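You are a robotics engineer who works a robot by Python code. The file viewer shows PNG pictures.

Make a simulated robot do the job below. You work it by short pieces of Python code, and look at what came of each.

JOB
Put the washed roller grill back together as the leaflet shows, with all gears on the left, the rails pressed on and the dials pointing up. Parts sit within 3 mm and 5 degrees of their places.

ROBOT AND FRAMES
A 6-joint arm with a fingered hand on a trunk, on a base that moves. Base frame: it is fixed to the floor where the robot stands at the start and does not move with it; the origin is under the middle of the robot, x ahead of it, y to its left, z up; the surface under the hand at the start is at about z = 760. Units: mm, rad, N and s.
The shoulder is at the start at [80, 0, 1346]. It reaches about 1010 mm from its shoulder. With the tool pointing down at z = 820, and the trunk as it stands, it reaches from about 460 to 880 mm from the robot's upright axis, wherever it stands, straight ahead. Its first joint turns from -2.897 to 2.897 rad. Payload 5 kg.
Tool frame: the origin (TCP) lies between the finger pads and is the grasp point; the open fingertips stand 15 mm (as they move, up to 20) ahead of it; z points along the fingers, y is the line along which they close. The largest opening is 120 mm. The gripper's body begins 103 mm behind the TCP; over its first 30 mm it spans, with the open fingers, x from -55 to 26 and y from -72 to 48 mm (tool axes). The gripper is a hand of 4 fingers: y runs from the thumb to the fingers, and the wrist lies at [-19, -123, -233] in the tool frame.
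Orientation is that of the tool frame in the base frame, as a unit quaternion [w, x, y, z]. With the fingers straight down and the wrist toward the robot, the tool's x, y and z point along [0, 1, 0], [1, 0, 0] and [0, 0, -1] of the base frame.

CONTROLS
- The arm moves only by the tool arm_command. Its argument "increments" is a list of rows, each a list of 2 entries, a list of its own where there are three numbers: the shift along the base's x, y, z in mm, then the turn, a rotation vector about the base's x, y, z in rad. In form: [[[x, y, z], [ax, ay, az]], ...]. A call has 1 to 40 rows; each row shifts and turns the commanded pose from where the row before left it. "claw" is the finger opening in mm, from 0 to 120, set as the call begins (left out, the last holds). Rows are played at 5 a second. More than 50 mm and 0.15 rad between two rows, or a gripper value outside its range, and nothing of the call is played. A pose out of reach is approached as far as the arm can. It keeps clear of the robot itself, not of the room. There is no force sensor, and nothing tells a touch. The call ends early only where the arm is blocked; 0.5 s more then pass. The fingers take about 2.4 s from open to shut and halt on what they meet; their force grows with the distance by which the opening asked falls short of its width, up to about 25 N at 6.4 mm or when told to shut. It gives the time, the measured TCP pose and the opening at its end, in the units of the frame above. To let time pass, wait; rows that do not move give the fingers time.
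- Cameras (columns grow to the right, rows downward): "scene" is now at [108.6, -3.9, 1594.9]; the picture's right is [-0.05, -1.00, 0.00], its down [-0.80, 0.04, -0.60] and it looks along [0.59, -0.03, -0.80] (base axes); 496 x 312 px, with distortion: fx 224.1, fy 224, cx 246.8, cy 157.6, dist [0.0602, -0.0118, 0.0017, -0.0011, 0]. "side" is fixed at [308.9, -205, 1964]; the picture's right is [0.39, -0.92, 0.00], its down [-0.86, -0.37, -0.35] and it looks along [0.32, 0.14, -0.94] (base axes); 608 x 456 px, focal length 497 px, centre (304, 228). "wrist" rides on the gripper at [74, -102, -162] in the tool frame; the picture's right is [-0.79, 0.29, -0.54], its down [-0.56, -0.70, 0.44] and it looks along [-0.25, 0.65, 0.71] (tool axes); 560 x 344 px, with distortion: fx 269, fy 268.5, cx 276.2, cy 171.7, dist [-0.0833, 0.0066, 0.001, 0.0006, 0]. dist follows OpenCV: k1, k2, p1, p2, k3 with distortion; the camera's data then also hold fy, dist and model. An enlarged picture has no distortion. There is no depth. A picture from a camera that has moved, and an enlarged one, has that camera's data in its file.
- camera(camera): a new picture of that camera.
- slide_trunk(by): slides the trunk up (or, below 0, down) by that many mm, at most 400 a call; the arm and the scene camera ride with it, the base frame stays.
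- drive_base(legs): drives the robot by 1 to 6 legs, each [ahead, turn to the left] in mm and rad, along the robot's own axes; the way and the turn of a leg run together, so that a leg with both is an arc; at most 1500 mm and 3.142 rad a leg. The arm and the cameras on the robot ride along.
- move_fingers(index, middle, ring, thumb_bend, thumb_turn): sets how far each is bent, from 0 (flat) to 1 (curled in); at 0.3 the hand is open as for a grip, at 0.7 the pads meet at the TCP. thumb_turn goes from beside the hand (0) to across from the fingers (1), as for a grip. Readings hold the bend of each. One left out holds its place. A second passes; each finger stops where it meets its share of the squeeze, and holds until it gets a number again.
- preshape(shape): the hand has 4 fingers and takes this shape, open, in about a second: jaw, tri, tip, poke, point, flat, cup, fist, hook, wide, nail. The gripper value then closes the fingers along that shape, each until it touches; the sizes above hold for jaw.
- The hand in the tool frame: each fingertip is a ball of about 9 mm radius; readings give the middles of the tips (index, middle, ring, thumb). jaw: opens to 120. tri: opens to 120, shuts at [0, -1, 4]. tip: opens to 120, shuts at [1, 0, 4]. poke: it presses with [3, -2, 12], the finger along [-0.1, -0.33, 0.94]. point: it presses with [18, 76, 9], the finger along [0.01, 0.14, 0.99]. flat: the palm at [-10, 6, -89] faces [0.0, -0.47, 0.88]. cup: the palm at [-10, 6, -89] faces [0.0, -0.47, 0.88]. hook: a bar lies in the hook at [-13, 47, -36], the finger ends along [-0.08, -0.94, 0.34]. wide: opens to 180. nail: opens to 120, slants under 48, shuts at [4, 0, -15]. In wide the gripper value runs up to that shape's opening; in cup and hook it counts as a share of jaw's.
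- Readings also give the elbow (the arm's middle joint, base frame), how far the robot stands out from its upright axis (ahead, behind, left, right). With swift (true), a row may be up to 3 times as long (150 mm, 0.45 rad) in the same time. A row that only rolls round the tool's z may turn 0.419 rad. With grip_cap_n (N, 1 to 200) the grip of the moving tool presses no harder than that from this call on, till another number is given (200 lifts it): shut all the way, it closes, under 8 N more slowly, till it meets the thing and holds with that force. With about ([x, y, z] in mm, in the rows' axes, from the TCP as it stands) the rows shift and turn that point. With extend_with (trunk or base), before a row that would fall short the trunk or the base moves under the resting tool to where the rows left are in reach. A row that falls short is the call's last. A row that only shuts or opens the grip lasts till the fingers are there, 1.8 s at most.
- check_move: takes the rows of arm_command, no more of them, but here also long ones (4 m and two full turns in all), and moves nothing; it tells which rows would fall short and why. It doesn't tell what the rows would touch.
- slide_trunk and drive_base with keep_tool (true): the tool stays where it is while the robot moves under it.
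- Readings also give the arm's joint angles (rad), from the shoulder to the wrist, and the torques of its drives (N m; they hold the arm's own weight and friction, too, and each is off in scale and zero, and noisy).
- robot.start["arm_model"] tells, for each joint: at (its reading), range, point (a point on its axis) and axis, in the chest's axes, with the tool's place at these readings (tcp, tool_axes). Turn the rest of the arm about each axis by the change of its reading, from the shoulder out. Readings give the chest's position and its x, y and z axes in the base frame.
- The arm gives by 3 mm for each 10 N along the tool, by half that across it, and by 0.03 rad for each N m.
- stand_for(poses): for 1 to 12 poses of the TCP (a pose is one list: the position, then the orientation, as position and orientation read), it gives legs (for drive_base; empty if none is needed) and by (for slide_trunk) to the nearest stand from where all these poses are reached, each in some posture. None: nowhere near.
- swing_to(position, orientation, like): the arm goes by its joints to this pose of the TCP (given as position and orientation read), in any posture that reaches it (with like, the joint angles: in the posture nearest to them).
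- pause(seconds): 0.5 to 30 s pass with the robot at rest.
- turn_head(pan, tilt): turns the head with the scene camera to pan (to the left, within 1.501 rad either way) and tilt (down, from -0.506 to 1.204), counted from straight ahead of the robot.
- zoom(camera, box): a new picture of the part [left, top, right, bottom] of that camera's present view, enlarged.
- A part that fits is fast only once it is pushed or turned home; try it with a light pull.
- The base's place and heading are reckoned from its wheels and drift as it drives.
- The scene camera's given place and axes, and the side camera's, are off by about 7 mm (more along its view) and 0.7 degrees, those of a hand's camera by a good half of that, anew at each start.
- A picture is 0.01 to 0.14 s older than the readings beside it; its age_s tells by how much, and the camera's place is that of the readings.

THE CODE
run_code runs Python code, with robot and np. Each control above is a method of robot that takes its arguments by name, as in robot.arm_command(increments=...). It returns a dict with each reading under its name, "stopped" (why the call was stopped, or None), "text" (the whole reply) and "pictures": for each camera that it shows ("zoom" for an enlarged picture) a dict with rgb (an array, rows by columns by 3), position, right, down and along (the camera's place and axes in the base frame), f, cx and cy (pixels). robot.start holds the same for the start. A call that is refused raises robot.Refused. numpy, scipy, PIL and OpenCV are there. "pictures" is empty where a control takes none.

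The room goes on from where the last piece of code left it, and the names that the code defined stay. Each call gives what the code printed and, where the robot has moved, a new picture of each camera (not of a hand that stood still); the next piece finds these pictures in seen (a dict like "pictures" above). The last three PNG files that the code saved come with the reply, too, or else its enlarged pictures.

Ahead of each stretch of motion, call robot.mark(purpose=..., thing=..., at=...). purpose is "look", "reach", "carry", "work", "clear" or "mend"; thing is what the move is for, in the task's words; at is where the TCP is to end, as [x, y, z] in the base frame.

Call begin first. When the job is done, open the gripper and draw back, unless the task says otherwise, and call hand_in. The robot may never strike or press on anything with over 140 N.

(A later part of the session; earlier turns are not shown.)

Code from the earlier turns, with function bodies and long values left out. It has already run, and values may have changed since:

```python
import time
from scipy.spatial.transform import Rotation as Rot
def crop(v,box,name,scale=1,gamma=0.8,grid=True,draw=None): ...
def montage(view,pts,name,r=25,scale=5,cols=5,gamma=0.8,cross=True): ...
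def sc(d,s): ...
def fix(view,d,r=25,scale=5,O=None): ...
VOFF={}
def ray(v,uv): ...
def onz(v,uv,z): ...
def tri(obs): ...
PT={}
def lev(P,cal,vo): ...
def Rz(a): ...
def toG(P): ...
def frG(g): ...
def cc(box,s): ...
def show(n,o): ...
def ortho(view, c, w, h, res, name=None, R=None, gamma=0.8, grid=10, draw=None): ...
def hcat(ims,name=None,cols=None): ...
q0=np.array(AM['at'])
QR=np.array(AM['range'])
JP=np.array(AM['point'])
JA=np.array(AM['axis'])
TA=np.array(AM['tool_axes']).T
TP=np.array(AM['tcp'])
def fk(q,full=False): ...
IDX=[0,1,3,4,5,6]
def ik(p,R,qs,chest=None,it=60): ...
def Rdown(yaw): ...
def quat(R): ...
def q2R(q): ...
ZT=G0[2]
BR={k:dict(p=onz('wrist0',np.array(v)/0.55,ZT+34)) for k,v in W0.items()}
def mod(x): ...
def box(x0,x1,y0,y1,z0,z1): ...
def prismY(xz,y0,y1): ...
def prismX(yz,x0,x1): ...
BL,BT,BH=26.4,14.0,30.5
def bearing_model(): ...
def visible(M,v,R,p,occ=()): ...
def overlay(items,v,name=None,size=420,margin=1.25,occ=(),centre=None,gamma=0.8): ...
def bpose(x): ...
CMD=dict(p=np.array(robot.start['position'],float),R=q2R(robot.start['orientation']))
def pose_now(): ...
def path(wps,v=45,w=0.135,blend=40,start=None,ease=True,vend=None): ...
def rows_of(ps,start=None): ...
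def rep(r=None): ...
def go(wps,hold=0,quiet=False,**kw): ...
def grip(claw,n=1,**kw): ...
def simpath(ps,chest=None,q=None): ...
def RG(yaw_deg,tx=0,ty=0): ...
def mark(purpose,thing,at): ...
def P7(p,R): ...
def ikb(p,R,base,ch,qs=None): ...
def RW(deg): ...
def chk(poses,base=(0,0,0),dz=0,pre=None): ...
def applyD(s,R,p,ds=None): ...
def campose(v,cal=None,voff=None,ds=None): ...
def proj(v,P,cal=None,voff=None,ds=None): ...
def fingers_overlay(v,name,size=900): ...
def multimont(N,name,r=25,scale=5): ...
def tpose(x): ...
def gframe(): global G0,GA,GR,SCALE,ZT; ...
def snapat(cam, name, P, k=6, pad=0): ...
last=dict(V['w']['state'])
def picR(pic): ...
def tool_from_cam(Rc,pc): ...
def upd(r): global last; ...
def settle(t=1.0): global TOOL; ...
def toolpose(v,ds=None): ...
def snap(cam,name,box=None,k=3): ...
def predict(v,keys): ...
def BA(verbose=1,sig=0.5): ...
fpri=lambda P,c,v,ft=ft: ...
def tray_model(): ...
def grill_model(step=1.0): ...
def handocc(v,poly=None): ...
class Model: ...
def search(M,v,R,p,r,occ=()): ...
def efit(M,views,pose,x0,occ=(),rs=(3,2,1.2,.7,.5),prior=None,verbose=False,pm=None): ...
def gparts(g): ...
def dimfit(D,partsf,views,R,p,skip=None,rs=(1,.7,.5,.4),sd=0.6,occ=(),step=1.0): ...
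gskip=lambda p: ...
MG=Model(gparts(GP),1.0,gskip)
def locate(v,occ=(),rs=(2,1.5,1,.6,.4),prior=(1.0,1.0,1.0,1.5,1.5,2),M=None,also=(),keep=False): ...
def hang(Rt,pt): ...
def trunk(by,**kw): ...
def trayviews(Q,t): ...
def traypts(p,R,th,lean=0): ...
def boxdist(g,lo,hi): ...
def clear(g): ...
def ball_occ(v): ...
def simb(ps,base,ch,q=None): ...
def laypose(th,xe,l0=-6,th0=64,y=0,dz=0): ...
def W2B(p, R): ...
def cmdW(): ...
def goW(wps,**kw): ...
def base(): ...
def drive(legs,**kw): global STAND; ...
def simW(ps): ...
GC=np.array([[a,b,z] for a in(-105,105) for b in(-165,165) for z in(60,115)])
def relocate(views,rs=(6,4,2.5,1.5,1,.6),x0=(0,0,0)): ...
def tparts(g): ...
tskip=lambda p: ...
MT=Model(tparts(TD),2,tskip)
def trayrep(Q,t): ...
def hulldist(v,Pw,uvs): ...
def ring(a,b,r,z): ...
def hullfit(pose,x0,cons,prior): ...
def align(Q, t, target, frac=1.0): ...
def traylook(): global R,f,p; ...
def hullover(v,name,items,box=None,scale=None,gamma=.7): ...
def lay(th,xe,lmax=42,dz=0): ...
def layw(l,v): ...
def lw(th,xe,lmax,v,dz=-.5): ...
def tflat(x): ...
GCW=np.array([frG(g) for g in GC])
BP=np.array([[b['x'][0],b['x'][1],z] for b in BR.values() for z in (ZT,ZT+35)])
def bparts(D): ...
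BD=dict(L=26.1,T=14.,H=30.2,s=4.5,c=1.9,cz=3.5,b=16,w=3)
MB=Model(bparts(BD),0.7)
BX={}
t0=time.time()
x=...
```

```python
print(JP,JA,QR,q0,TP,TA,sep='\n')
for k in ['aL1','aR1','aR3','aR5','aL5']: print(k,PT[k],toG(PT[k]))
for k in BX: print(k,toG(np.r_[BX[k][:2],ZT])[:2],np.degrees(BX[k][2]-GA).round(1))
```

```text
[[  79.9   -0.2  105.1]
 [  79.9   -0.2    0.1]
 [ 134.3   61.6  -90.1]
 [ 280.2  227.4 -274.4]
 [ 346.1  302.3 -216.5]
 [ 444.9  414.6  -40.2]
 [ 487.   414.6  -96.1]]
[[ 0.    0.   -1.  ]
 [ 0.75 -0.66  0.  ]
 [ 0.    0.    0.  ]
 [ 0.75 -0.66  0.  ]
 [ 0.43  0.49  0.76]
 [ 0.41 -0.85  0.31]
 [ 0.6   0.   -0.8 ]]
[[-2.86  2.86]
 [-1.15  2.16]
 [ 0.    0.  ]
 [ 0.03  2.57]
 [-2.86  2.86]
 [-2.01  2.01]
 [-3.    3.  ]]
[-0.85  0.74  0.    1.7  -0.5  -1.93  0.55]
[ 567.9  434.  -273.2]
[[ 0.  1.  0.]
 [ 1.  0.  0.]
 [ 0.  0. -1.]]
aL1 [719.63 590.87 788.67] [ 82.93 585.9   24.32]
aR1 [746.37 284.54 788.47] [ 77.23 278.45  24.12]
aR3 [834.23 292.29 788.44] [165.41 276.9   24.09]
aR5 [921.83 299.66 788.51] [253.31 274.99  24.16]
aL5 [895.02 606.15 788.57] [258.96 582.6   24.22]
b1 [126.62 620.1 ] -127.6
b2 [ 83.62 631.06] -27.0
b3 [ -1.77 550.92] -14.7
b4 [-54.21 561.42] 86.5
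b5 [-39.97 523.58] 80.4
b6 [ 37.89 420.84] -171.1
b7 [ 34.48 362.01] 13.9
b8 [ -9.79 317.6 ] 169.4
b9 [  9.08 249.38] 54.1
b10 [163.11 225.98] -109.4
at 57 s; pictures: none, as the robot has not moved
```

```python
JAn=np.array([a/np.linalg.norm(a) if np.linalg.norm(a)>0 else a for a in JA])
def rotb(ax,th):
    K=np.array([[0,-ax[2],ax[1]],[ax[2],0,-ax[0]],[-ax[1],ax[0],0]]); return np.eye(3)+np.sin(th)[:,None,None]*K+(1-np.cos(th))[:,None,None]*(K@K)
def fkv(q):
    n=len(q); R=np.tile(np.eye(3),(n,1,1)); t=np.zeros((n,3)); pts=[];axs=[]
    for i in IDX:
        pts.append(R@JP[i]+t); axs.append(R@JAn[i]); Ri=rotb(JAn[i],q[:,i]-q0[i])
        t=np.einsum('nij,nj->ni',R,JP[i]-Ri@JP[i])+t; R=R@Ri
    return R@TP+t,R@TA,np.stack(pts,1),np.stack(axs,1)
def ikv(pl,Rl,q=None,it=25):
    # pl: relative to the chest, robot axes
    if q is None:
        w=pl+Rl@np.array([-19,-123,-233.]); az=np.arctan2(w[:,1],w[:,0]-80); yaw=(np.arctan2(Rl[:,1,1],Rl[:,0,1])-az+np.pi)%(2*np.pi)-np.pi
        o=np.ones(len(pl)); q=np.stack([-az,.4*o,0*o,1.4*o,.4*np.sin(yaw),-1.4*o,-yaw*.9],1)
    q=q.copy()
    for _ in range(it):
        a,Ra,pts,axs=fkv(q); e=np.c_[(pl-a)/300,Rot.from_matrix(Rl@Ra.transpose(0,2,1)).as_rotvec()]
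        J=np.concatenate([np.cross(axs,a[:,None]-pts)/300,axs],2).transpose(0,2,1)
        dq=np.einsum('nij,ni->nj',J,np.linalg.solve(J@J.transpose(0,2,1)+1e-4*np.eye(6),e[...,None])[...,0]); dq*=np.minimum(1,.4/(np.abs(dq).max(1)+1e-12))[:,None]; q[:,IDX]+=dq
    ok=np.abs(e).max(1)<2e-3
    m=np.minimum(q[:,IDX]-QR[IDX,0],QR[IDX,1]-q[:,IDX]).min(1); m=np.minimum(m,np.minimum(q[:,3]-.35,q[:,1]+.2))
    return np.where(ok,m,-1.),q
# table over distance from the shoulder axis, height under the chest, yaw to the radial, lean
from scipy.interpolate import RegularGridInterpolator as RGI
rr=np.arange(320,901,40.); zz=np.arange(-780,-259,40.); yy=np.arange(-150,151,15.); ll=np.arange(-30,31,10.)
g=np.array(np.meshgrid(rr,zz,yy,ll,indexing='ij')).reshape(4,-1).T
t0=time.time()
Rl=np.array([Rdown(np.radians(y))@Rot.from_rotvec([0,np.radians(l),0]).as_matrix() for y in yy for l in ll]); Rl=np.tile(Rl,(len(rr)*len(zz),1,1))
m,q=ikv(np.c_[g[:,0]+80,0*g[:,0],g[:,1]],Rl); print(time.time()-t0)
TAB=RGI((rr,zz,yy,ll),m.reshape(len(rr),len(zz),len(yy),len(ll)),bounds_error=False,fill_value=-1)
np.set_printoptions(linewidth=200)
for y,l in((90,0),(90,-10),(-90,0),(-90,10),(0,0),(60,0)):
    print('yaw',y,'lean',l,'cols r',rr[::1].astype(int))
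    for z in zz[::2]: print(int(z),np.round(TAB(np.c_[rr,rr*0+z,rr*0+y,rr*0+l]),2))
```

```text
11.084827184677124
yaw 90 lean 0 cols r [320 360 400 440 480 520 560 600 640 680 720 760 800 840 880]
-780 [ 0.23  0.33  0.44  0.39 -0.11 -1.   -1.   -1.   -1.   -1.   -1.   -1.   -1.   -1.   -1.  ]
-700 [ 0.16  0.26  0.34  0.39  0.45  0.4  -1.   -1.   -1.   -1.   -1.   -1.   -1.   -1.   -1.  ]
-620 [ 0.09  0.12  0.15  0.19  0.24  0.3   0.38  0.19 -1.   -1.   -1.   -1.   -1.   -1.   -1.  ]
-540 [-0.1  -0.06 -0.03  0.01  0.06  0.11  0.18  0.27  0.24 -1.   -1.   -1.   -1.   -1.   -1.  ]
-460 [-0.27 -0.23 -0.19 -0.15 -0.1  -0.05  0.02  0.1   0.2   0.1  -1.   -1.   -1.   -1.   -1.  ]
-380 [-0.42 -0.38 -0.34 -0.29 -0.24 -0.19 -0.12 -0.05  0.05  0.18 -1.   -1.   -1.   -1.   -1.  ]
-300 [-0.51 -0.48 -0.45 -0.4  -0.35 -0.3  -0.24 -0.16 -0.08  0.04 -1.   -1.   -1.   -1.   -1.  ]
yaw 90 lean -10 cols r [320 360 400 440 480 520 560 600 640 680 720 760 800 840 880]
-780 [ 0.13  0.22  0.33  0.44  0.39 -0.07 -1.   -1.   -1.   -1.   -1.   -1.   -1.   -1.   -1.  ]
-700 [ 0.07  0.16  0.26  0.36  0.46  0.58  0.4  -1.   -1.   -1.   -1.   -1.   -1.   -1.   -1.  ]
-620 [ 0.06  0.15  0.24  0.29  0.33  0.38  0.44  0.52  0.2  -1.   -1.   -1.   -1.   -1.   -1.  ]
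-540 [ 0.01  0.04  0.07  0.11  0.15  0.2   0.25  0.32  0.41  0.24 -1.   -1.   -1.   -1.   -1.  ]
-460 [-0.17 -0.13 -0.1  -0.06 -0.01  0.04  0.09  0.16  0.23  0.34  0.11 -1.   -1.   -1.   -1.  ]
-380 [-0.33 -0.29 -0.25 -0.21 -0.16 -0.11 -0.05  0.02  0.09  0.18  0.31 -1.   -1.   -1.   -1.  ]
-300 [-0.45 -0.41 -0.37 -0.33 -0.28 -0.23 -0.17 -0.1  -0.03  0.06  0.18 -1.   -1.   -1.   -1.  ]
yaw -90 lean 0 cols r [320 360 400 440 480 520 560 600 640 680 720 760 800 840 880]
-780 [ 0.13  0.23  0.33  0.45  0.38 -0.08 -1.   -1.   -1.   -1.   -1.   -1.   -1.   -1.   -1.  ]
-700 [ 0.08  0.17  0.26  0.35  0.39  0.45  0.39 -1.   -1.   -1.   -1.   -1.   -1.   -1.   -1.  ]
-620 [ 0.06  0.09  0.12  0.15  0.19  0.24  0.3   0.39  0.17 -1.   -1.   -1.   -1.   -1.   -1.  ]
-540 [-0.12 -0.09 -0.06 -0.03  0.01  0.06  0.12  0.19  0.28  0.22 -1.   -1.   -1.   -1.   -1.  ]
-460 [-0.3  -0.27 -0.23 -0.19 -0.15 -0.1  -0.04  0.02  0.1   0.2   0.07 -1.   -1.   -1.   -1.  ]
-380 [-0.46 -0.42 -0.38 -0.34 -0.29 -0.24 -0.18 -0.12 -0.04  0.05  0.18 -1.   -1.   -1.   -1.  ]
-300 [-0.54 -0.51 -0.48 -0.44 -0.4  -0.35 -0.3  -0.23 -0.16 -0.07  0.05 -1.   -1.   -1.   -1.  ]
yaw -90 lean 10 cols r [320 360 400 440 480 520 560 600 640 680 720 760 800 840 880]
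-780 [ 0.05  0.14  0.24  0.34  0.46  0.32 -1.   -1.   -1.   -1.   -1.   -1.   -1.   -1.   -1.  ]
-700 [-0.01  0.08  0.17  0.27  0.37  0.47  0.6   0.34 -1.   -1.   -1.   -1.   -1.   -1.   -1.  ]
-620 [-0.03  0.06  0.15  0.25  0.3   0.34  0.39  0.46  0.51  0.11 -1.   -1.   -1.   -1.   -1.  ]
-540 [ 0.    0.03  0.06  0.09  0.13  0.17  0.21  0.27  0.34  0.43  0.18 -1.   -1.   -1.   -1.  ]
-460 [-0.18 -0.15 -0.12 -0.08 -0.04  0.    0.05  0.11  0.17  0.25  0.36  0.01 -1.   -1.   -1.  ]
-380 [-0.36 -0.32 -0.28 -0.24 -0.19 -0.15 -0.09 -0.04  0.03  0.11  0.2   0.33 -1.   -1.   -1.  ]
-300 [-0.47 -0.44 -0.4  -0.36 -0.32 -0.27 -0.22 -0.16 -0.09 -0.02  0.07  0.19 -1.   -1.   -1.  ]
yaw 0 lean 0 cols r [320 360 400 440 480 520 560 600 640 680 720 760 800 840 880]
-780 [-0.16 -0.07  0.02  0.12  0.22  0.32  0.44  0.38 -1.   -1.   -1.   -1.   -1.   -1.   -1.  ]
-700 [-0.23 -0.13 -0.04  0.06  0.16  0.26  0.36  0.47  0.59  0.36 -1.   -1.   -1.   -1.   -1.  ]
-620 [-0.25 -0.15 -0.05  0.05  0.14  0.24  0.34  0.44  0.55  0.67  0.51  0.1  -1.   -1.   -1.  ]
-540 [-0.23 -0.12 -0.02  0.08  0.18  0.28  0.37  0.46  0.56  0.67  0.78  0.55  0.14 -1.   -1.  ]
-460 [-0.14 -0.03  0.08  0.17  0.26  0.35  0.44  0.53  0.58  0.64  0.72  0.76  0.49 -1.   -1.  ]
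-380 [-0.14 -0.04  0.06  0.14  0.17  0.21  0.26  0.32  0.38  0.45  0.53  0.63  0.65  0.31 -1.  ]
-300 [-0.32 -0.26 -0.2  -0.14 -0.08 -0.02  0.05  0.12  0.2   0.28  0.37  0.47  0.59  0.43 -1.  ]
yaw 60 lean 0 cols r [320 360 400 440 480 520 560 600 640 680 720 760 800 840 880]
-780 [ 0.07  0.16  0.26  0.37  0.49  0.29 -1.   -1.   -1.   -1.   -1.   -1.   -1.   -1.   -1.  ]
-700 [ 0.01  0.1   0.2   0.29  0.4   0.51  0.56  0.27 -1.   -1.   -1.   -1.   -1.   -1.   -1.  ]
-620 [ 0.    0.09  0.18  0.28  0.37  0.47  0.58  0.65  0.44 -1.   -1.   -1.   -1.   -1.   -1.  ]
-540 [ 0.04  0.13  0.22  0.26  0.3   0.34  0.39  0.45  0.53  0.48 -0.11 -1.   -1.   -1.   -1.  ]
-460 [-0.02  0.01  0.04  0.08  0.12  0.17  0.22  0.28  0.35  0.44  0.42 -1.   -1.   -1.   -1.  ]
-380 [-0.22 -0.18 -0.14 -0.09 -0.05  0.01  0.06  0.13  0.2   0.29  0.39  0.21 -1.   -1.   -1.  ]
-300 [-0.39 -0.35 -0.3  -0.25 -0.2  -0.14 -0.08 -0.01  0.07  0.16  0.26  0.36 -1.   -1.   -1.  ]
at 57 s; pictures: none, as the robot has not moved
```

```python
from scipy.optimize import linear_sum_assignment as lsa
def wrap(a): return (np.asarray(a)+180)%360-180
def marg(pg,yawG,lean,sh,ch):
    pg=np.atleast_2d(pg); d=pg[:,:2]-sh; r=np.hypot(*d.T); az=np.degrees(np.arctan2(d[:,1],d[:,0]))
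    return TAB(np.c_[r,ZT+pg[:,2]-ch,wrap(yawG-az),np.zeros(len(pg))+lean])
BG={k:(toG(np.r_[BX[k][:2],ZT])[:2],np.degrees(BX[k][2]-GA)) for k in BX}
POCK=[(x,y) for y in(151,-151) for x in(72,36,0,-36,-72)]
KS=list(BX)
def evalstand(sh,ch,leans=(-15,-10,0,10,15),lam=0.0006,dch=0):
    opts=[(i,j,s,l) for i in range(10) for j in range(10) for s in(1,-1) for l in leans]
    o=np.array(opts); pb=np.array([BG[k][0] for k in KS])[o[:,0]]; yb=np.array([BG[k][1] for k in KS])[o[:,0]]+90*(1-o[:,2])
    pp=np.array(POCK)[o[:,1]]; yp=-np.sign(pp[:,1])*o[:,2]*90.
    n=len(o); Z=lambda z:np.full(n,z)
    m=np.min([marg(np.c_[pb,Z(34)],yb,o[:,3],sh,ch+dch),marg(np.c_[pb,Z(80)],yb,o[:,3],sh,ch+dch),marg(np.c_[pp,Z(114)],yp,o[:,3],sh,ch),marg(np.c_[pp,Z(150)],yp,o[:,3],sh,ch)],0)
    rot=np.abs(wrap(yb)-yp); sc=np.minimum(m,.2)-lam*rot-0.001*np.abs(o[:,3])-5*np.maximum(0.08-m,0)
    sc=sc.reshape(10,10,-1); a=sc.argmax(2); C=sc.max(2); I,Jj=lsa(-C)
    idx=[(i*10+j)*sc.shape[2]+a[i,j] for i,j in zip(I,Jj)]
    return C[I,Jj].sum(),[(KS[o[t,0]],POCK[o[t,1]],int(o[t,2]),int(o[t,3]),round(float(m[t]),2),int(rot[t])) for t in idx]
res=[]
for gx in(-540,-510,-480,-460):
    for gy in range(60,361,30):
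        for ch in range(1280,1521,30):
            s,a=evalstand(np.array([gx,gy]),ch); res.append((s,gx,gy,ch,a))
res.sort(key=lambda r:-r[0])
for r in res[:8]: print(round(r[0],2),r[1:4],min(a[4] for a in r[4]))
for a in res[0][4]: print(a)
for gx in(-540,-510,-480): 
    r=[r for r in res if r[1]==gx][0]; print(r[:4]); [print('  ',a) for a in r[4]]
```

```text
1.14 (-460, 270, 1490) 0.08
1.1 (-480, 270, 1460) 0.09
1.08 (-480, 240, 1460) 0.09
1.08 (-510, 270, 1430) 0.07
1.07 (-480, 300, 1460) 0.08
1.07 (-460, 330, 1460) 0.11
1.01 (-480, 360, 1430) 0.09
1.01 (-460, 360, 1430) 0.08
('b1', (72, 151), -1, -10, 0.22, 37)
('b2', (36, 151), 1, 10, 0.32, 62)
('b3', (-72, 151), 1, 0, 0.16, 75)
('b4', (72, -151), -1, 15, 0.14, 3)
('b5', (36, -151), -1, 15, 0.12, 9)
('b6', (0, -151), -1, 0, 0.24, 98)
('b7', (0, 151), 1, 0, 0.21, 103)
('b8', (-36, -151), -1, -15, 0.14, 79)
('b9', (-72, -151), -1, 15, 0.12, 35)
('b10', (-36, 151), -1, -15, 0.08, 19)
(np.float64(0.5500014877029731), -540, 240, 1370)
   ('b1', (0, -151), -1, -15, 0.22, 142)
   ('b2', (-72, 151), 1, 15, 0.12, 62)
   ('b3', (-36, 151), 1, 15, 0.14, 75)
   ('b4', (-36, -151), -1, 15, 0.01, 3)
   ('b5', (36, 151), 1, 15, 0.21, 170)
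   ('b6', (72, -151), -1, 0, 0.46, 98)
   ('b7', (72, 151), 1, 15, 0.25, 103)
   ('b8', (36, -151), -1, 0, 0.3, 79)
   ('b9', (0, 151), 1, 15, 0.17, 144)
   ('b10', (-72, -151), -1, -15, 0.2, 160)
(np.float64(1.0804666481965146), -510, 270, 1430)
   ('b1', (36, -151), -1, -10, 0.24, 142)
   ('b2', (-72, 151), 1, 10, 0.19, 62)
   ('b3', (0, 151), 1, 10, 0.24, 75)
   ('b4', (-36, -151), -1, 15, 0.07, 3)
   ('b5', (36, 151), 1, 10, 0.27, 170)
   ('b6', (72, -151), -1, 0, 0.36, 98)
   ('b7', (72, 151), 1, 0, 0.21, 103)
   ('b8', (0, -151), -1, 0, 0.2, 79)
   ('b9', (-36, 151), 1, 10, 0.22, 144)
   ('b10', (-72, -151), -1, -15, 0.16, 160)
(np.float64(1.0962070010624212), -480, 270, 1460)
   ('b1', (0, -151), -1, -10, 0.37, 142)
   ('b2', (36, 151), 1, 0, 0.2, 62)
   ('b3', (0, 151), 1, 10, 0.28, 75)
   ('b4', (72, -151), -1, 15, 0.09, 3)
   ('b5', (-36, 151), 1, 10, 0.22, 170)
   ('b6', (36, -151), -1, 0, 0.29, 98)
   ('b7', (-72, 151), 1, 10, 0.13, 103)
   ('b8', (-36, -151), -1, -15, 0.19, 79)
   ('b9', (72, 151), 1, 0, 0.23, 144)
   ('b10', (-72, -151), -1, -15, 0.29, 160)
at 57 s; pictures: none, as the robot has not moved
```

```python
def evalseq(seq,side,sh,ch,dch=0,leans=(-20,-15,-10,-5,0,5,10,15,20)):
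    P5=[(x,side*151) for x in(72,36,0,-36,-72)]
    o=np.array([(i,j,l) for i in range(5) for j in range(5) for l in leans]); S=np.array([s for k,s in seq])[o[:,0]]
    pb=np.array([BG[k][0] for k,s in seq])[o[:,0]]; yb=np.array([BG[k][1] for k,s in seq])[o[:,0]]+90*(1-S)
    pp=np.array(P5)[o[:,1]]; yp=-side*S*90.; n=len(o); Z=lambda z:np.full(n,z); l=o[:,2]
    m1=np.minimum(marg(np.c_[pb,Z(34)],yb,l,sh,ch+dch),marg(np.c_[pb,Z(70)],yb,l,sh,ch+dch)); m2=np.minimum(marg(np.c_[pp,Z(114)],yp,l,sh,ch),marg(np.c_[pp,Z(140)],yp,l,sh,ch))
    m=np.minimum(m1,m2); tow=-l*np.sign(yp)  # lean toward the robot
    sc=np.minimum(m,.25)-5*np.maximum(.1-m,0)-.002*np.abs(l)-1.*((pp[:,0]==-72)&(tow>10))-1.*((pp[:,0]==72)&(tow<-10))
    sc=sc.reshape(5,5,-1); a=sc.argmax(2); C=sc.max(2); I,Jj=lsa(-C); idx=[(i*5+j)*len(leans)+a[i,j] for i,j in zip(I,Jj)]
    return C[I,Jj].sum(),[(seq[o[t,0]][0],int(pp[t,0]),int(l[t]),round(float(m1[t]),2),round(float(m2[t]),2)) for t in idx]
SL=[('b1',-1),('b10',-1),('b7',1),('b2',1),('b3',1)]
SR1=[('b5',-1),('b4',-1),('b9',-1),('b8',-1),('b6',-1)]
SR2=[('b5',1),('b4',1),('b9',1),('b8',-1),('b6',-1)]
for nm,seq,side in(('L',SL,1),('R1',SR1,-1),('R2',SR2,-1)):
    print(nm)
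    for gy in range(60,421,40):
        b=max([evalseq(seq,side,np.array([-497,gy]),ch)+(ch,) for ch in range(1280,1541,20)],key=lambda r:r[0]); print(gy,b[2],round(b[0],2),b[1])
```

```text
L
60 1280 -8.34 [('b1', -72, -10, -0.67, -0.14), ('b10', -36, -20, 0.58, 0.0), ('b7', 72, 20, 0.48, -0.04), ('b2', 36, 20, -0.09, -0.09), ('b3', 0, 20, 0.58, -0.14)]
100 1320 -2.98 [('b1', -72, -10, -0.12, -0.1), ('b10', -36, -20, 0.64, 0.05), ('b7', 72, 20, 0.42, 0.05), ('b2', 36, 20, 0.09, 0.01), ('b3', 0, 20, 0.58, -0.04)]
140 1360 -1.37 [('b1', -72, -10, -0.16, -0.07), ('b10', -36, -20, 0.65, 0.08), ('b7', 36, 20, 0.38, 0.12), ('b2', 72, 20, 0.42, 0.16), ('b3', 0, 20, 0.5, 0.08)]
180 1420 0.29 [('b1', -36, -20, 0.06, 0.16), ('b10', 72, -15, 0.5, 0.24), ('b7', 36, 20, 0.35, 0.27), ('b2', 0, 20, 0.22, 0.23), ('b3', -72, 10, 0.51, 0.06)]
220 1420 0.81 [('b1', 72, -20, 0.35, 0.26), ('b10', 36, -20, 0.58, 0.21), ('b7', -36, 20, 0.34, 0.18), ('b2', 0, 20, 0.54, 0.24), ('b3', -72, 10, 0.43, 0.11)]
260 1460 1.03 [('b1', 72, -15, 0.24, 0.28), ('b10', 36, -20, 0.36, 0.26), ('b7', 0, 5, 0.31, 0.24), ('b2', -36, 10, 0.33, 0.25), ('b3', -72, 5, 0.41, 0.16)]
300 1460 1.03 [('b1', 72, -10, 0.36, 0.24), ('b10', 36, -20, 0.2, 0.24), ('b7', 0, 5, 0.31, 0.28), ('b2', -72, 0, 0.26, 0.18), ('b3', -36, 10, 0.31, 0.26)]
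340 1440 1.02 [('b1', 72, -20, 0.61, 0.25), ('b10', 36, -20, 0.16, 0.18), ('b7', 0, 0, 0.3, 0.25), ('b2', -36, 5, 0.56, 0.25), ('b3', -72, 0, 0.34, 0.2)]
380 1420 0.99 [('b1', 72, -20, 0.59, 0.21), ('b10', 36, -20, 0.26, 0.14), ('b7', 0, 0, 0.3, 0.25), ('b2', -36, 5, 0.57, 0.27), ('b3', -72, 5, 0.25, 0.23)]
420 1400 0.93 [('b1', 72, -20, 0.56, 0.19), ('b10', 36, -20, 0.1, 0.1), ('b7', -72, 5, 0.35, 0.26), ('b2', 0, 0, 0.55, 0.26), ('b3', -36, 0, 0.25, 0.24)]
R1
60 1300 -12.55 [('b5', -36, 20, -0.75, 0.19), ('b4', -72, 10, -0.86, 0.04), ('b9', 0, 20, -0.28, 0.21), ('b8', 72, 20, 0.28, 0.27), ('b6', 36, 20, 0.52, 0.24)]
100 1320 -6.52 [('b5', 72, 20, -0.3, 0.36), ('b4', -36, 20, -0.34, 0.29), ('b9', 0, 20, -0.24, 0.31), ('b8', -72, 10, 0.29, 0.14), ('b6', 36, 15, 0.48, 0.26)]
140 1340 -2.79 [('b5', -36, 20, -0.03, 0.33), ('b4', 36, 20, -0.04, 0.42), ('b9', 0, 20, -0.2, 0.38), ('b8', 72, 5, 0.26, 0.28), ('b6', -72, 10, 0.44, 0.23)]
180 1380 -1.34 [('b5', 72, 20, 0.01, 0.56), ('b4', 36, 20, 0.05, 0.49), ('b9', -36, 20, -0.1, 0.34), ('b8', 0, -5, 0.26, 0.26), ('b6', -72, 0, 0.41, 0.26)]
220 1460 0.67 [('b5', 72, 20, 0.1, 0.59), ('b4', 36, 20, 0.1, 0.51), ('b9', 0, 20, 0.12, 0.43), ('b8', -36, -10, 0.24, 0.42), ('b6', -72, 0, 0.37, 0.43)]
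260 1460 0.82 [('b5', 72, 20, 0.16, 0.65), ('b4', 36, 20, 0.18, 0.57), ('b9', 0, 20, 0.15, 0.49), ('b8', -36, -20, 0.26, 0.42), ('b6', -72, 0, 0.34, 0.5)]
300 1500 1.08 [('b5', 72, 20, 0.25, 0.54), ('b4', 36, 15, 0.24, 0.57), ('b9', 0, 15, 0.25, 0.59), ('b8', -72, -20, 0.23, 0.48), ('b6', -36, 0, 0.32, 0.62)]
340 1500 1.07 [('b5', 72, 20, 0.25, 0.33), ('b4', 36, 20, 0.26, 0.57), ('b9', 0, 10, 0.26, 0.58), ('b8', -72, -15, 0.2, 0.37), ('b6', -36, 0, 0.3, 0.6)]
380 1460 0.89 [('b5', 72, 20, 0.17, 0.28), ('b4', 36, 20, 0.18, 0.57), ('b9', 0, 20, 0.27, 0.65), ('b8', -36, 0, 0.17, 0.6), ('b6', -72, 0, 0.29, 0.69)]
420 1420 0.78 [('b5', 72, 20, 0.11, 0.19), ('b4', 36, 20, 0.12, 0.53), ('b9', 0, 20, 0.23, 0.68), ('b8', -36, 0, 0.19, 0.57), ('b6', -72, 0, 0.3, 0.68)]
R2
60 1500 1.13 [('b5', 72, -20, 0.51, 0.26), ('b4', 0, -20, 0.41, 0.25), ('b9', 36, -20, 0.27, 0.31), ('b8', -36, 0, 0.37, 0.33), ('b6', -72, 0, 0.53, 0.27)]
100 1540 1.07 [('b5', -72, -10, 0.32, 0.17), ('b4', 0, -20, 0.36, 0.34), ('b9', -36, -15, 0.29, 0.25), ('b8', 72, 0, 0.33, 0.47), ('b6', 36, 0, 0.39, 0.54)]
140 1480 0.87 [('b5', -36, -20, 0.42, 0.14), ('b4', 0, -20, 0.46, 0.21), ('b9', 36, -20, 0.22, 0.13), ('b8', 72, 0, 0.26, 0.54), ('b6', -72, 0, 0.46, 0.35)]
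180 1480 0.45 [('b5', -36, -20, 0.36, 0.16), ('b4', 0, -20, 0.4, 0.08), ('b9', -72, -10, 0.29, 0.07), ('b8', 72, -5, 0.25, 0.32), ('b6', 36, 0, 0.41, 0.55)]
220 1440 -1.17 [('b5', -36, -20, 0.31, 0.12), ('b4', -72, -10, 0.42, 0.01), ('b9', 0, -20, 0.22, -0.12), ('b8', 72, -10, 0.24, 0.4), ('b6', 36, 0, 0.37, 0.52)]
260 1380 -1.76 [('b5', -36, -20, 0.27, 0.02), ('b4', -72, -10, 0.39, -0.06), ('b9', 0, -20, 0.24, -0.06), ('b8', 36, -15, 0.24, 0.36), ('b6', 72, 0, 0.34, 0.5)]
300 1280 -5.51 [('b5', -36, -20, 0.31, -0.12), ('b4', 0, -20, 0.33, -0.38), ('b9', -72, -10, 0.22, -0.23), ('b8', 72, 0, 0.25, 0.36), ('b6', 36, 0, 0.39, 0.31)]
340 1280 -11.53 [('b5', -72, -20, 0.29, -0.22), ('b4', -36, -20, 0.3, -0.56), ('b9', 0, -20, 0.31, -0.78), ('b8', 72, 0, 0.25, 0.44), ('b6', 36, 0, 0.38, 0.38)]
380 1280 -18.02 [('b5', -72, -20, 0.26, -0.78), ('b4', 72, 0, 0.06, -1.0), ('b9', -36, -20, 0.29, -0.88), ('b8', 36, 0, 0.26, 0.46), ('b6', 0, 0, 0.37, 0.41)]
420 1280 -19.0 [('b5', 0, 0, 0.02, -1.0), ('b4', 36, 0, 0.01, -1.0), ('b9', 72, 0, 0.07, -1.0), ('b8', -36, 0, 0.28, 0.45), ('b6', -72, 0, 0.38, 0.41)]
at 57 s; pictures: none, as the robot has not moved
```

```python
snap('side','d',[0,200,456,456],2.5); VOFF['d']=np.zeros(6)
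ims=[]
for z in(100,300):
    ims.append(ortho('d',np.array([250,0,z]),1100,800,0.9,None,R=np.eye(3),gamma=0.5,grid=100))
hcat(ims,'a.png',2)
crop('d',None,'b.png',1.2,gamma=.5)
print(robot.start['text'][:1500])
```

```text
time: 0.0
position: [568.1, 434.6, 1072.6]
orientation: [0.0, 0.706, 0.708, 0.0]
width: 119.4
shape: jaw
bend: [0.3, 0.3, 0.3, 0.3, 0.97]
fingertips: [[8.2, 68.3, 4.6], [-13.7, 68.8, 5.2], [-35.8, 68.9, 0.6], [0.5, -68.9, 1.9]]
joint angles: [-0.85, 0.74, 0.0, 1.698, -0.504, -1.93, 0.546]
joint torques: [-0.33, 23.92, 0.13, 6.65, -0.43, 1.45, 0.2]
elbow: [278.4, 226.2, 1071.6]
trunk travel left (down, up): [-625.0, 215.0]
robot x, y, heading: [-0.1, -0.6, -0.001]
stands out: [660.0, 296.0, 525.0, 338.0]
chest position: [1.2, 0.5, 1346.8]
chest axes: [[1.0, 0.0, -0.0001], [0.0, 1.0, -0.0002], [0.0001, 0.0002, 1.0]]
head pan, tilt: [-0.052, 0.932]
at 57 s; pictures: a.png, b.png
```

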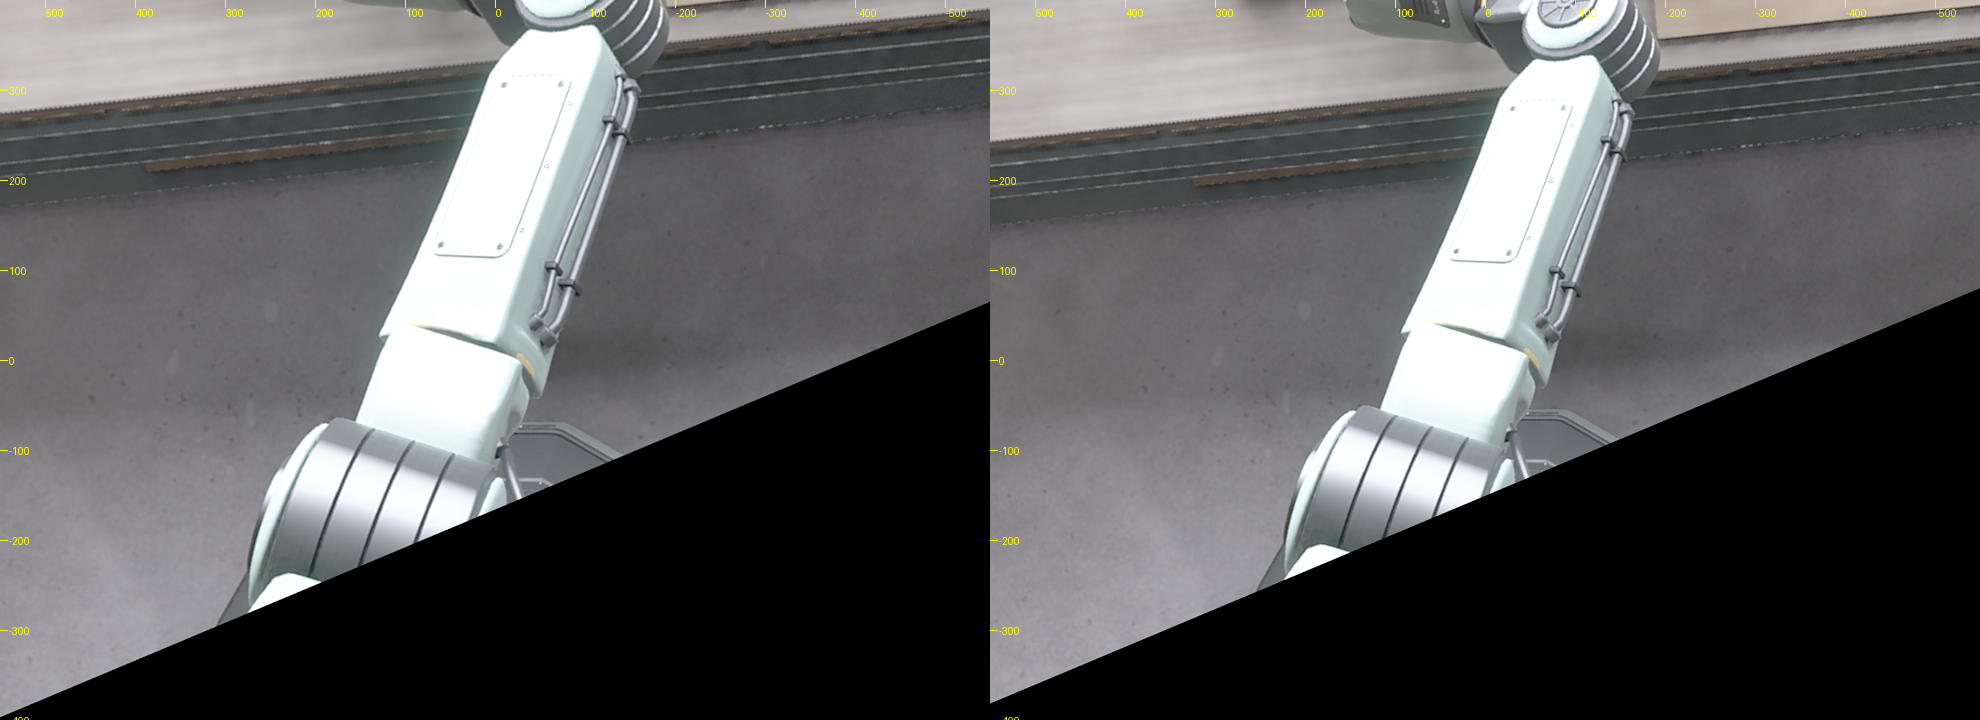

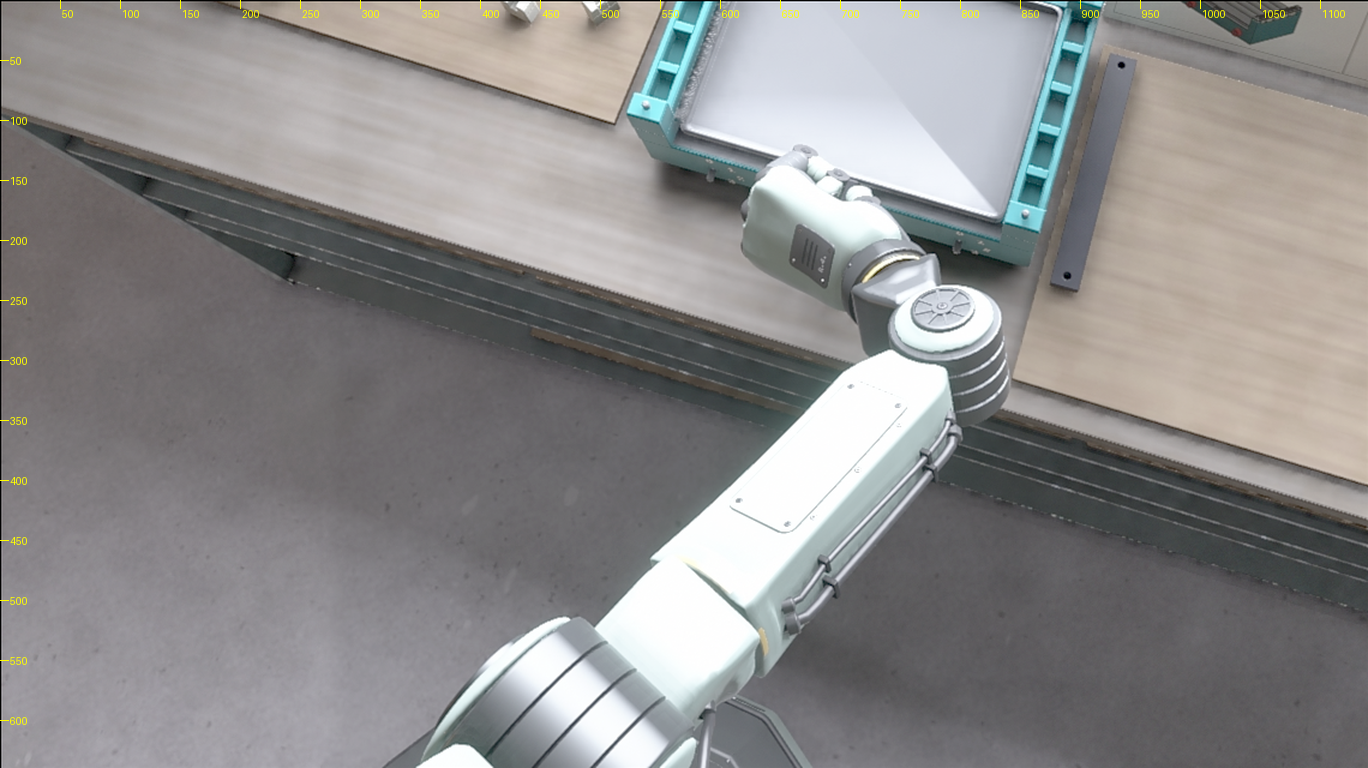

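```python
PLAN=[('b1',-1,-15,(72,151)),('b10',-1,-20,(36,151)),('b7',1,5,(0,151)),('b2',1,10,(-36,151)),('b3',1,5,(-72,151)),
      ('b5',-1,20,(72,-151)),('b4',-1,20,(36,-151)),('b9',-1,15,(0,-151)),('b6',-1,0,(-36,-151)),('b8',-1,-15,(-72,-151))]
HG=25.5; TIPZ=4.5
def inhand(s,lean):
    # nominal pose of the bearing in the tool frame
    Rt=Rdown(np.pi/2*s)@Rot.from_rotvec([0,np.radians(lean),0]).as_matrix(); pt=np.array([0,.5,HG])-Rt@np.array([0.3,0,TIPZ])*1-np.array([0,1.,0])
    return Rt.T,-Rt.T@pt
def tool_for(Rb,pb,ih): Rt=Rb@ih[0].T; return pb-Rt@ih[1],Rt
def pocket_pose(pk,dz=0): return GR@Rz(np.pi if pk[1]>0 else 0),frG([pk[0],pk[1],83.7+dz])
UP=np.array([0,0,1.])
def chk2(poses,b,ch):
    b0=base(); Q=Rz(b0[2]-b[2]); dz=last['chest position'][2]-ch
    ps=[(Q@(np.asarray(p)-[b[0],b[1],0])+[b0[0],b0[1],dz],Q@R) for p,R in poses]
    return robot.check_move(increments=rows_of(ps))['text'].split('\n')[0]
NB=np.r_[frG([-566,254,0])[:2],0.72]; print(NB)
allp=[]
for k,s,l,pk in PLAN:
    ih=inhand(s,l); a,Ra=tool_for(*bpose(BX[k]),ih); c,Rc=tool_for(*pocket_pose(pk),ih)
    ps=[(a+40*UP,Ra),(a,Ra),(a+110*UP,Ra),(c+45*UP,Rc),(c,Rc),(c+40*UP,Rc)]; allp.append(ps)
    B=Rz(NB[2]); m,q=ikv(np.array([B.T@(p-[NB[0],NB[1],1470]) for p,R in ps]),np.array([B.T@R for p,R in ps]))
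    print(k,toG(a),toG(c),m.round(2),q[[1,4]].round(2).tolist())
print(chk2(sum(allp[:2],[])+allp[2][:1],NB,1470))
print(chk2(allp[1][-1:]+sum(allp[2:5],[]),NB,1470))
print(chk2(allp[4][-1:]+sum(allp[5:7],[]),NB,1470))
print(chk2(allp[6][-1:]+sum(allp[7:],[]),NB,1470))
```

```text
[109.3  192.41   0.72]
b1 [126.23 621.03  33.92] [ 71.13 151.5  113.62] [0.59 0.38 0.71 0.25 0.36 0.26] [[0.17, 0.58, 0.0, 0.73, 0.15, -0.64, -0.64], [1.09, 0.58, 0.0, 0.97, 0.68, -1.65, -2.11]]
b10 [162.09 226.87  33.83] [ 34.74 151.5  113.53] [0.48 0.22 0.68 0.22 0.32 0.23] [[0.91, 0.66, 0.0, 0.57, 0.77, -1.01, -1.99], [1.13, 0.43, 0.0, 1.22, 0.72, -1.69, -2.13]]
b7 [ 34.16 361.22  33.96] [ -0.69 151.5  113.66] [0.31 0.32 0.33 0.28 0.38 0.29] [[0.63, 0.12, 0.0, 1.45, 0.27, -0.96, -0.32], [0.67, 0.2, 0.0, 1.57, -0.64, -1.63, 1.46]]
b2 [ 82.68 630.33  33.88] [-37.08 151.5  113.58] [0.68 0.49 0.66 0.28 0.26 0.28] [[-0.03, 0.51, 0.0, 0.84, -0.61, -0.99, 1.42], [0.68, 0.06, 0.0, 1.73, -0.63, -1.57, 1.49]]
b3 [ -2.43 550.38  33.96] [-72.69 151.5  113.66] [0.35 0.36 0.37 0.25 0.23 0.25] [[0.03, 0.16, 0.0, 1.39, -0.47, -1.08, 0.99], [0.68, 0.03, 0.0, 1.79, -0.64, -1.66, 1.43]]
b5 [-41.85 523.39  33.63] [  70.18 -151.5   113.33] [ 0.16  0.27 -0.01  0.71  0.67  0.71] [[-0.14, 0.42, 0.0, 0.96, -0.63, -1.74, 2.62], [1.22, 0.52, 0.0, 1.02, -0.43, -0.95, 1.23]]
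b4 [-56.06 561.03  33.63] [  34.18 -151.5   113.33] [0.18 0.29 0.01 0.63 0.63 0.63] [[-0.22, 0.42, 0.0, 0.96, -0.64, -1.72, 2.6], [1.26, 0.43, 0.0, 1.17, -0.39, -0.99, 1.16]]
b9 [  7.61 249.83  33.77] [  -1.45 -151.5   113.47] [ 0.16  0.27 -0.01  0.6   0.59  0.6 ] [[0.43, 0.41, 0.0, 1.0, -0.61, -1.74, 2.47], [1.28, 0.39, 0.0, 1.26, -0.4, -1.08, 1.08]]
b6 [ 38.43 420.62  34.  ] [ -36.3 -151.5  113.7] [0.32 0.32 0.34 0.61 0.65 0.63] [[0.42, 0.12, 0.0, 1.44, -0.03, -0.92, 0.05], [1.25, 0.45, 0.0, 1.21, -0.53, -1.28, 0.99]]
b8 [ -9.14 318.36  33.92] [ -71.13 -151.5   113.62] [0.22 0.22 0.23 0.48 0.58 0.49] [[0.4, 0.02, 0.0, 1.56, -0.5, -1.08, 0.43], [1.22, 0.51, 0.0, 1.1, -0.67, -1.42, 0.91]]
every row is in reach
every row is in reach
would fall short: row 1, 2, 3, 4, 5, 6, 7, 8, 9, 10, 11, 12, 13 (row 1: joint 6 at its end (1 is at the shoulder); short by 384.0 mm and 1.78 rad; another posture of the arm reaches the last pose; with extend_with the robot looks for a place from which the rows are in reach)
Traceback (most recent call last):
  File "code92", line 25, in <module>
    print(chk2(allp[6][-1:]+sum(allp[7:],[]),NB,1470))
          ~~~~^^^^^^^^^^^^^^^^^^^^^^^^^^^^^^^^^^^^^^^
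  File "code92", line 14, in chk2
    return robot.check_move(increments=rows_of(ps))['text'].split('\n')[0]
           ~~~~~~~~~~~~~~~~^^^^^^^^^^^^^^^^^^^^^^^^
Refused: row 17 goes too far
at 57 s; pictures: scene, wrist, side
```

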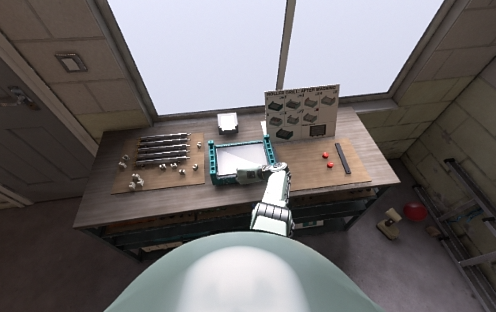

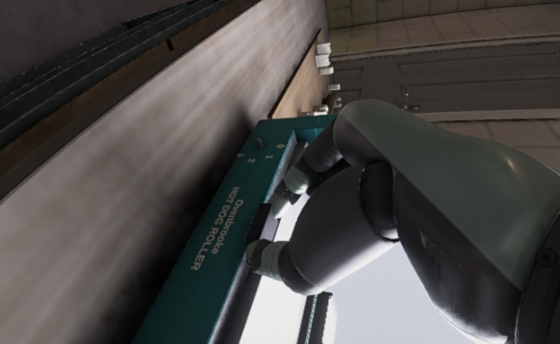

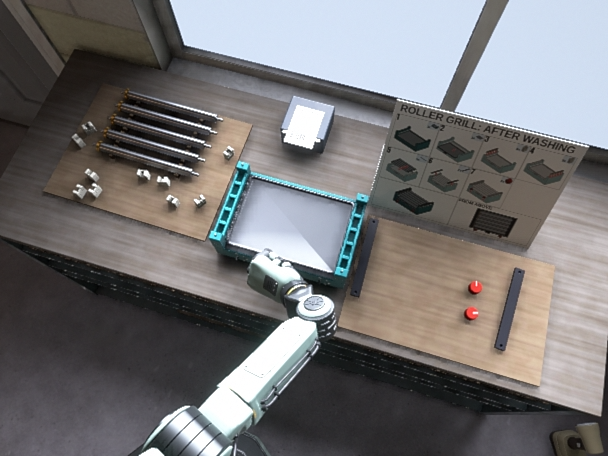

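```python
def simpathW(wps,**kw):
    ps=path([W2B(w[0],w[1])+tuple(w[2:]) for w in wps],**kw); m,el,q=simW(ps); return ps,m,q
b0=base(); 
# hover over b1 as it will be after the drive
ih=inhand(-1,-15); a,Ra=tool_for(*bpose(BX['b1']),ih)
st=W2B([NB[0],NB[1],0],None)[0]; d=st[:2]-b0[:2]; hd=np.arctan2(d[1],d[0]); L=np.hypot(*d); print(hd,L)
hov=a+(150)*UP; hovB,RB=W2B(hov,Ra)
Q=Rz(b0[2]-hd); pre=Q@(hovB-[st[0],st[1],0])+[b0[0],b0[1],0]; Rpre=Q@RB
print(toG(pre))
p0,R0=CMD['p'],CMD['R']
wps=[(p0+GR@[-12,0,38],R0,25),(p0+GR@[5,-30,95],Rot.from_rotvec(Rot.from_matrix(Rpre@R0.T).as_rotvec()*.35).as_matrix()@R0),(pre,Rpre)]
ps=path(wps); print(len(ps),simW(ps)[0])
print(robot.check_move(increments=rows_of(ps))['text'].split('\n')[0])
```

```text
0.7247274454493485 292.5521811118386
[ -41.57 -101.87  183.92]
14 [0.32 0.46 0.65 0.82 0.9  0.94 0.98 1.02 1.06 1.08 1.1  1.1  1.07 1.05]
every row is in reach
at 57 s; pictures: scene, wrist, side
```

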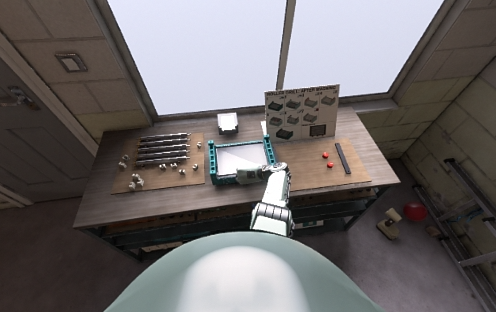

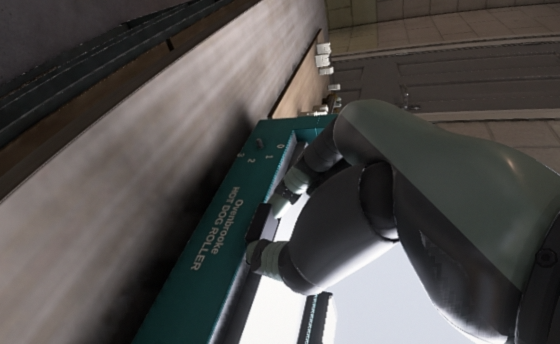

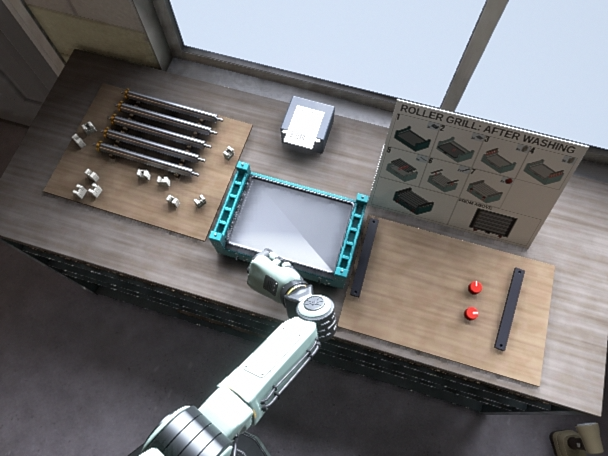

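```python
def run(ps,pre=0,hold=0,quiet=False,**arm):
    ps=[(CMD['p'],CMD['R'])]*pre+list(ps)+[ps[-1]]*hold
    for i in range(0,len(ps),40):
        r=upd(robot.arm_command(increments=rows_of(ps[i:i+40]),**arm)); CMD['p'],CMD['R']=ps[i:i+40][-1]
        if r['stopped']: print(r['text']); break
    if not quiet: rep()
    return r
mark('clear','tray',pre)
run(ps,pre=3,claw=46)
R_,p_=settle(.5)
snapat('side','d',GCW,6,3); locate('d')
x=efit(MT,['d'],tflat,[2,0,0],rs=(2,1.2,.7,.5),verbose=True); print(x)
snapat('wrist','w',GCW,2,3); 
crop('w',None,'a.png',1.3); ortho('d',frG([0,0,76]),400,280,3,'b.png',R=GR)
```

```text
t 61.5 stop None pos [ 668.3 -106.8  949.1] G [ -41.66 -102.47  184.75] err [-0.02 -0.61  0.82] [-1.41 -2.57 -7.24] w 43.2 chest [-107.4, -0.4, 1544.1]
med 0.038 n 1604 q 0.28 sd [0.82 0.83 0.53 0.71 0.73 0.6 ]
d voff [-0.02 -0.1   0.18 -0.07 -0.11  0.31]
med 0.048 n 278 q 0.13 sd [0.09 0.08 0.85]
[ 2.67 -1.1  -2.04]
at 61 s; pictures: scene, wrist, side, a.png, b.png
```

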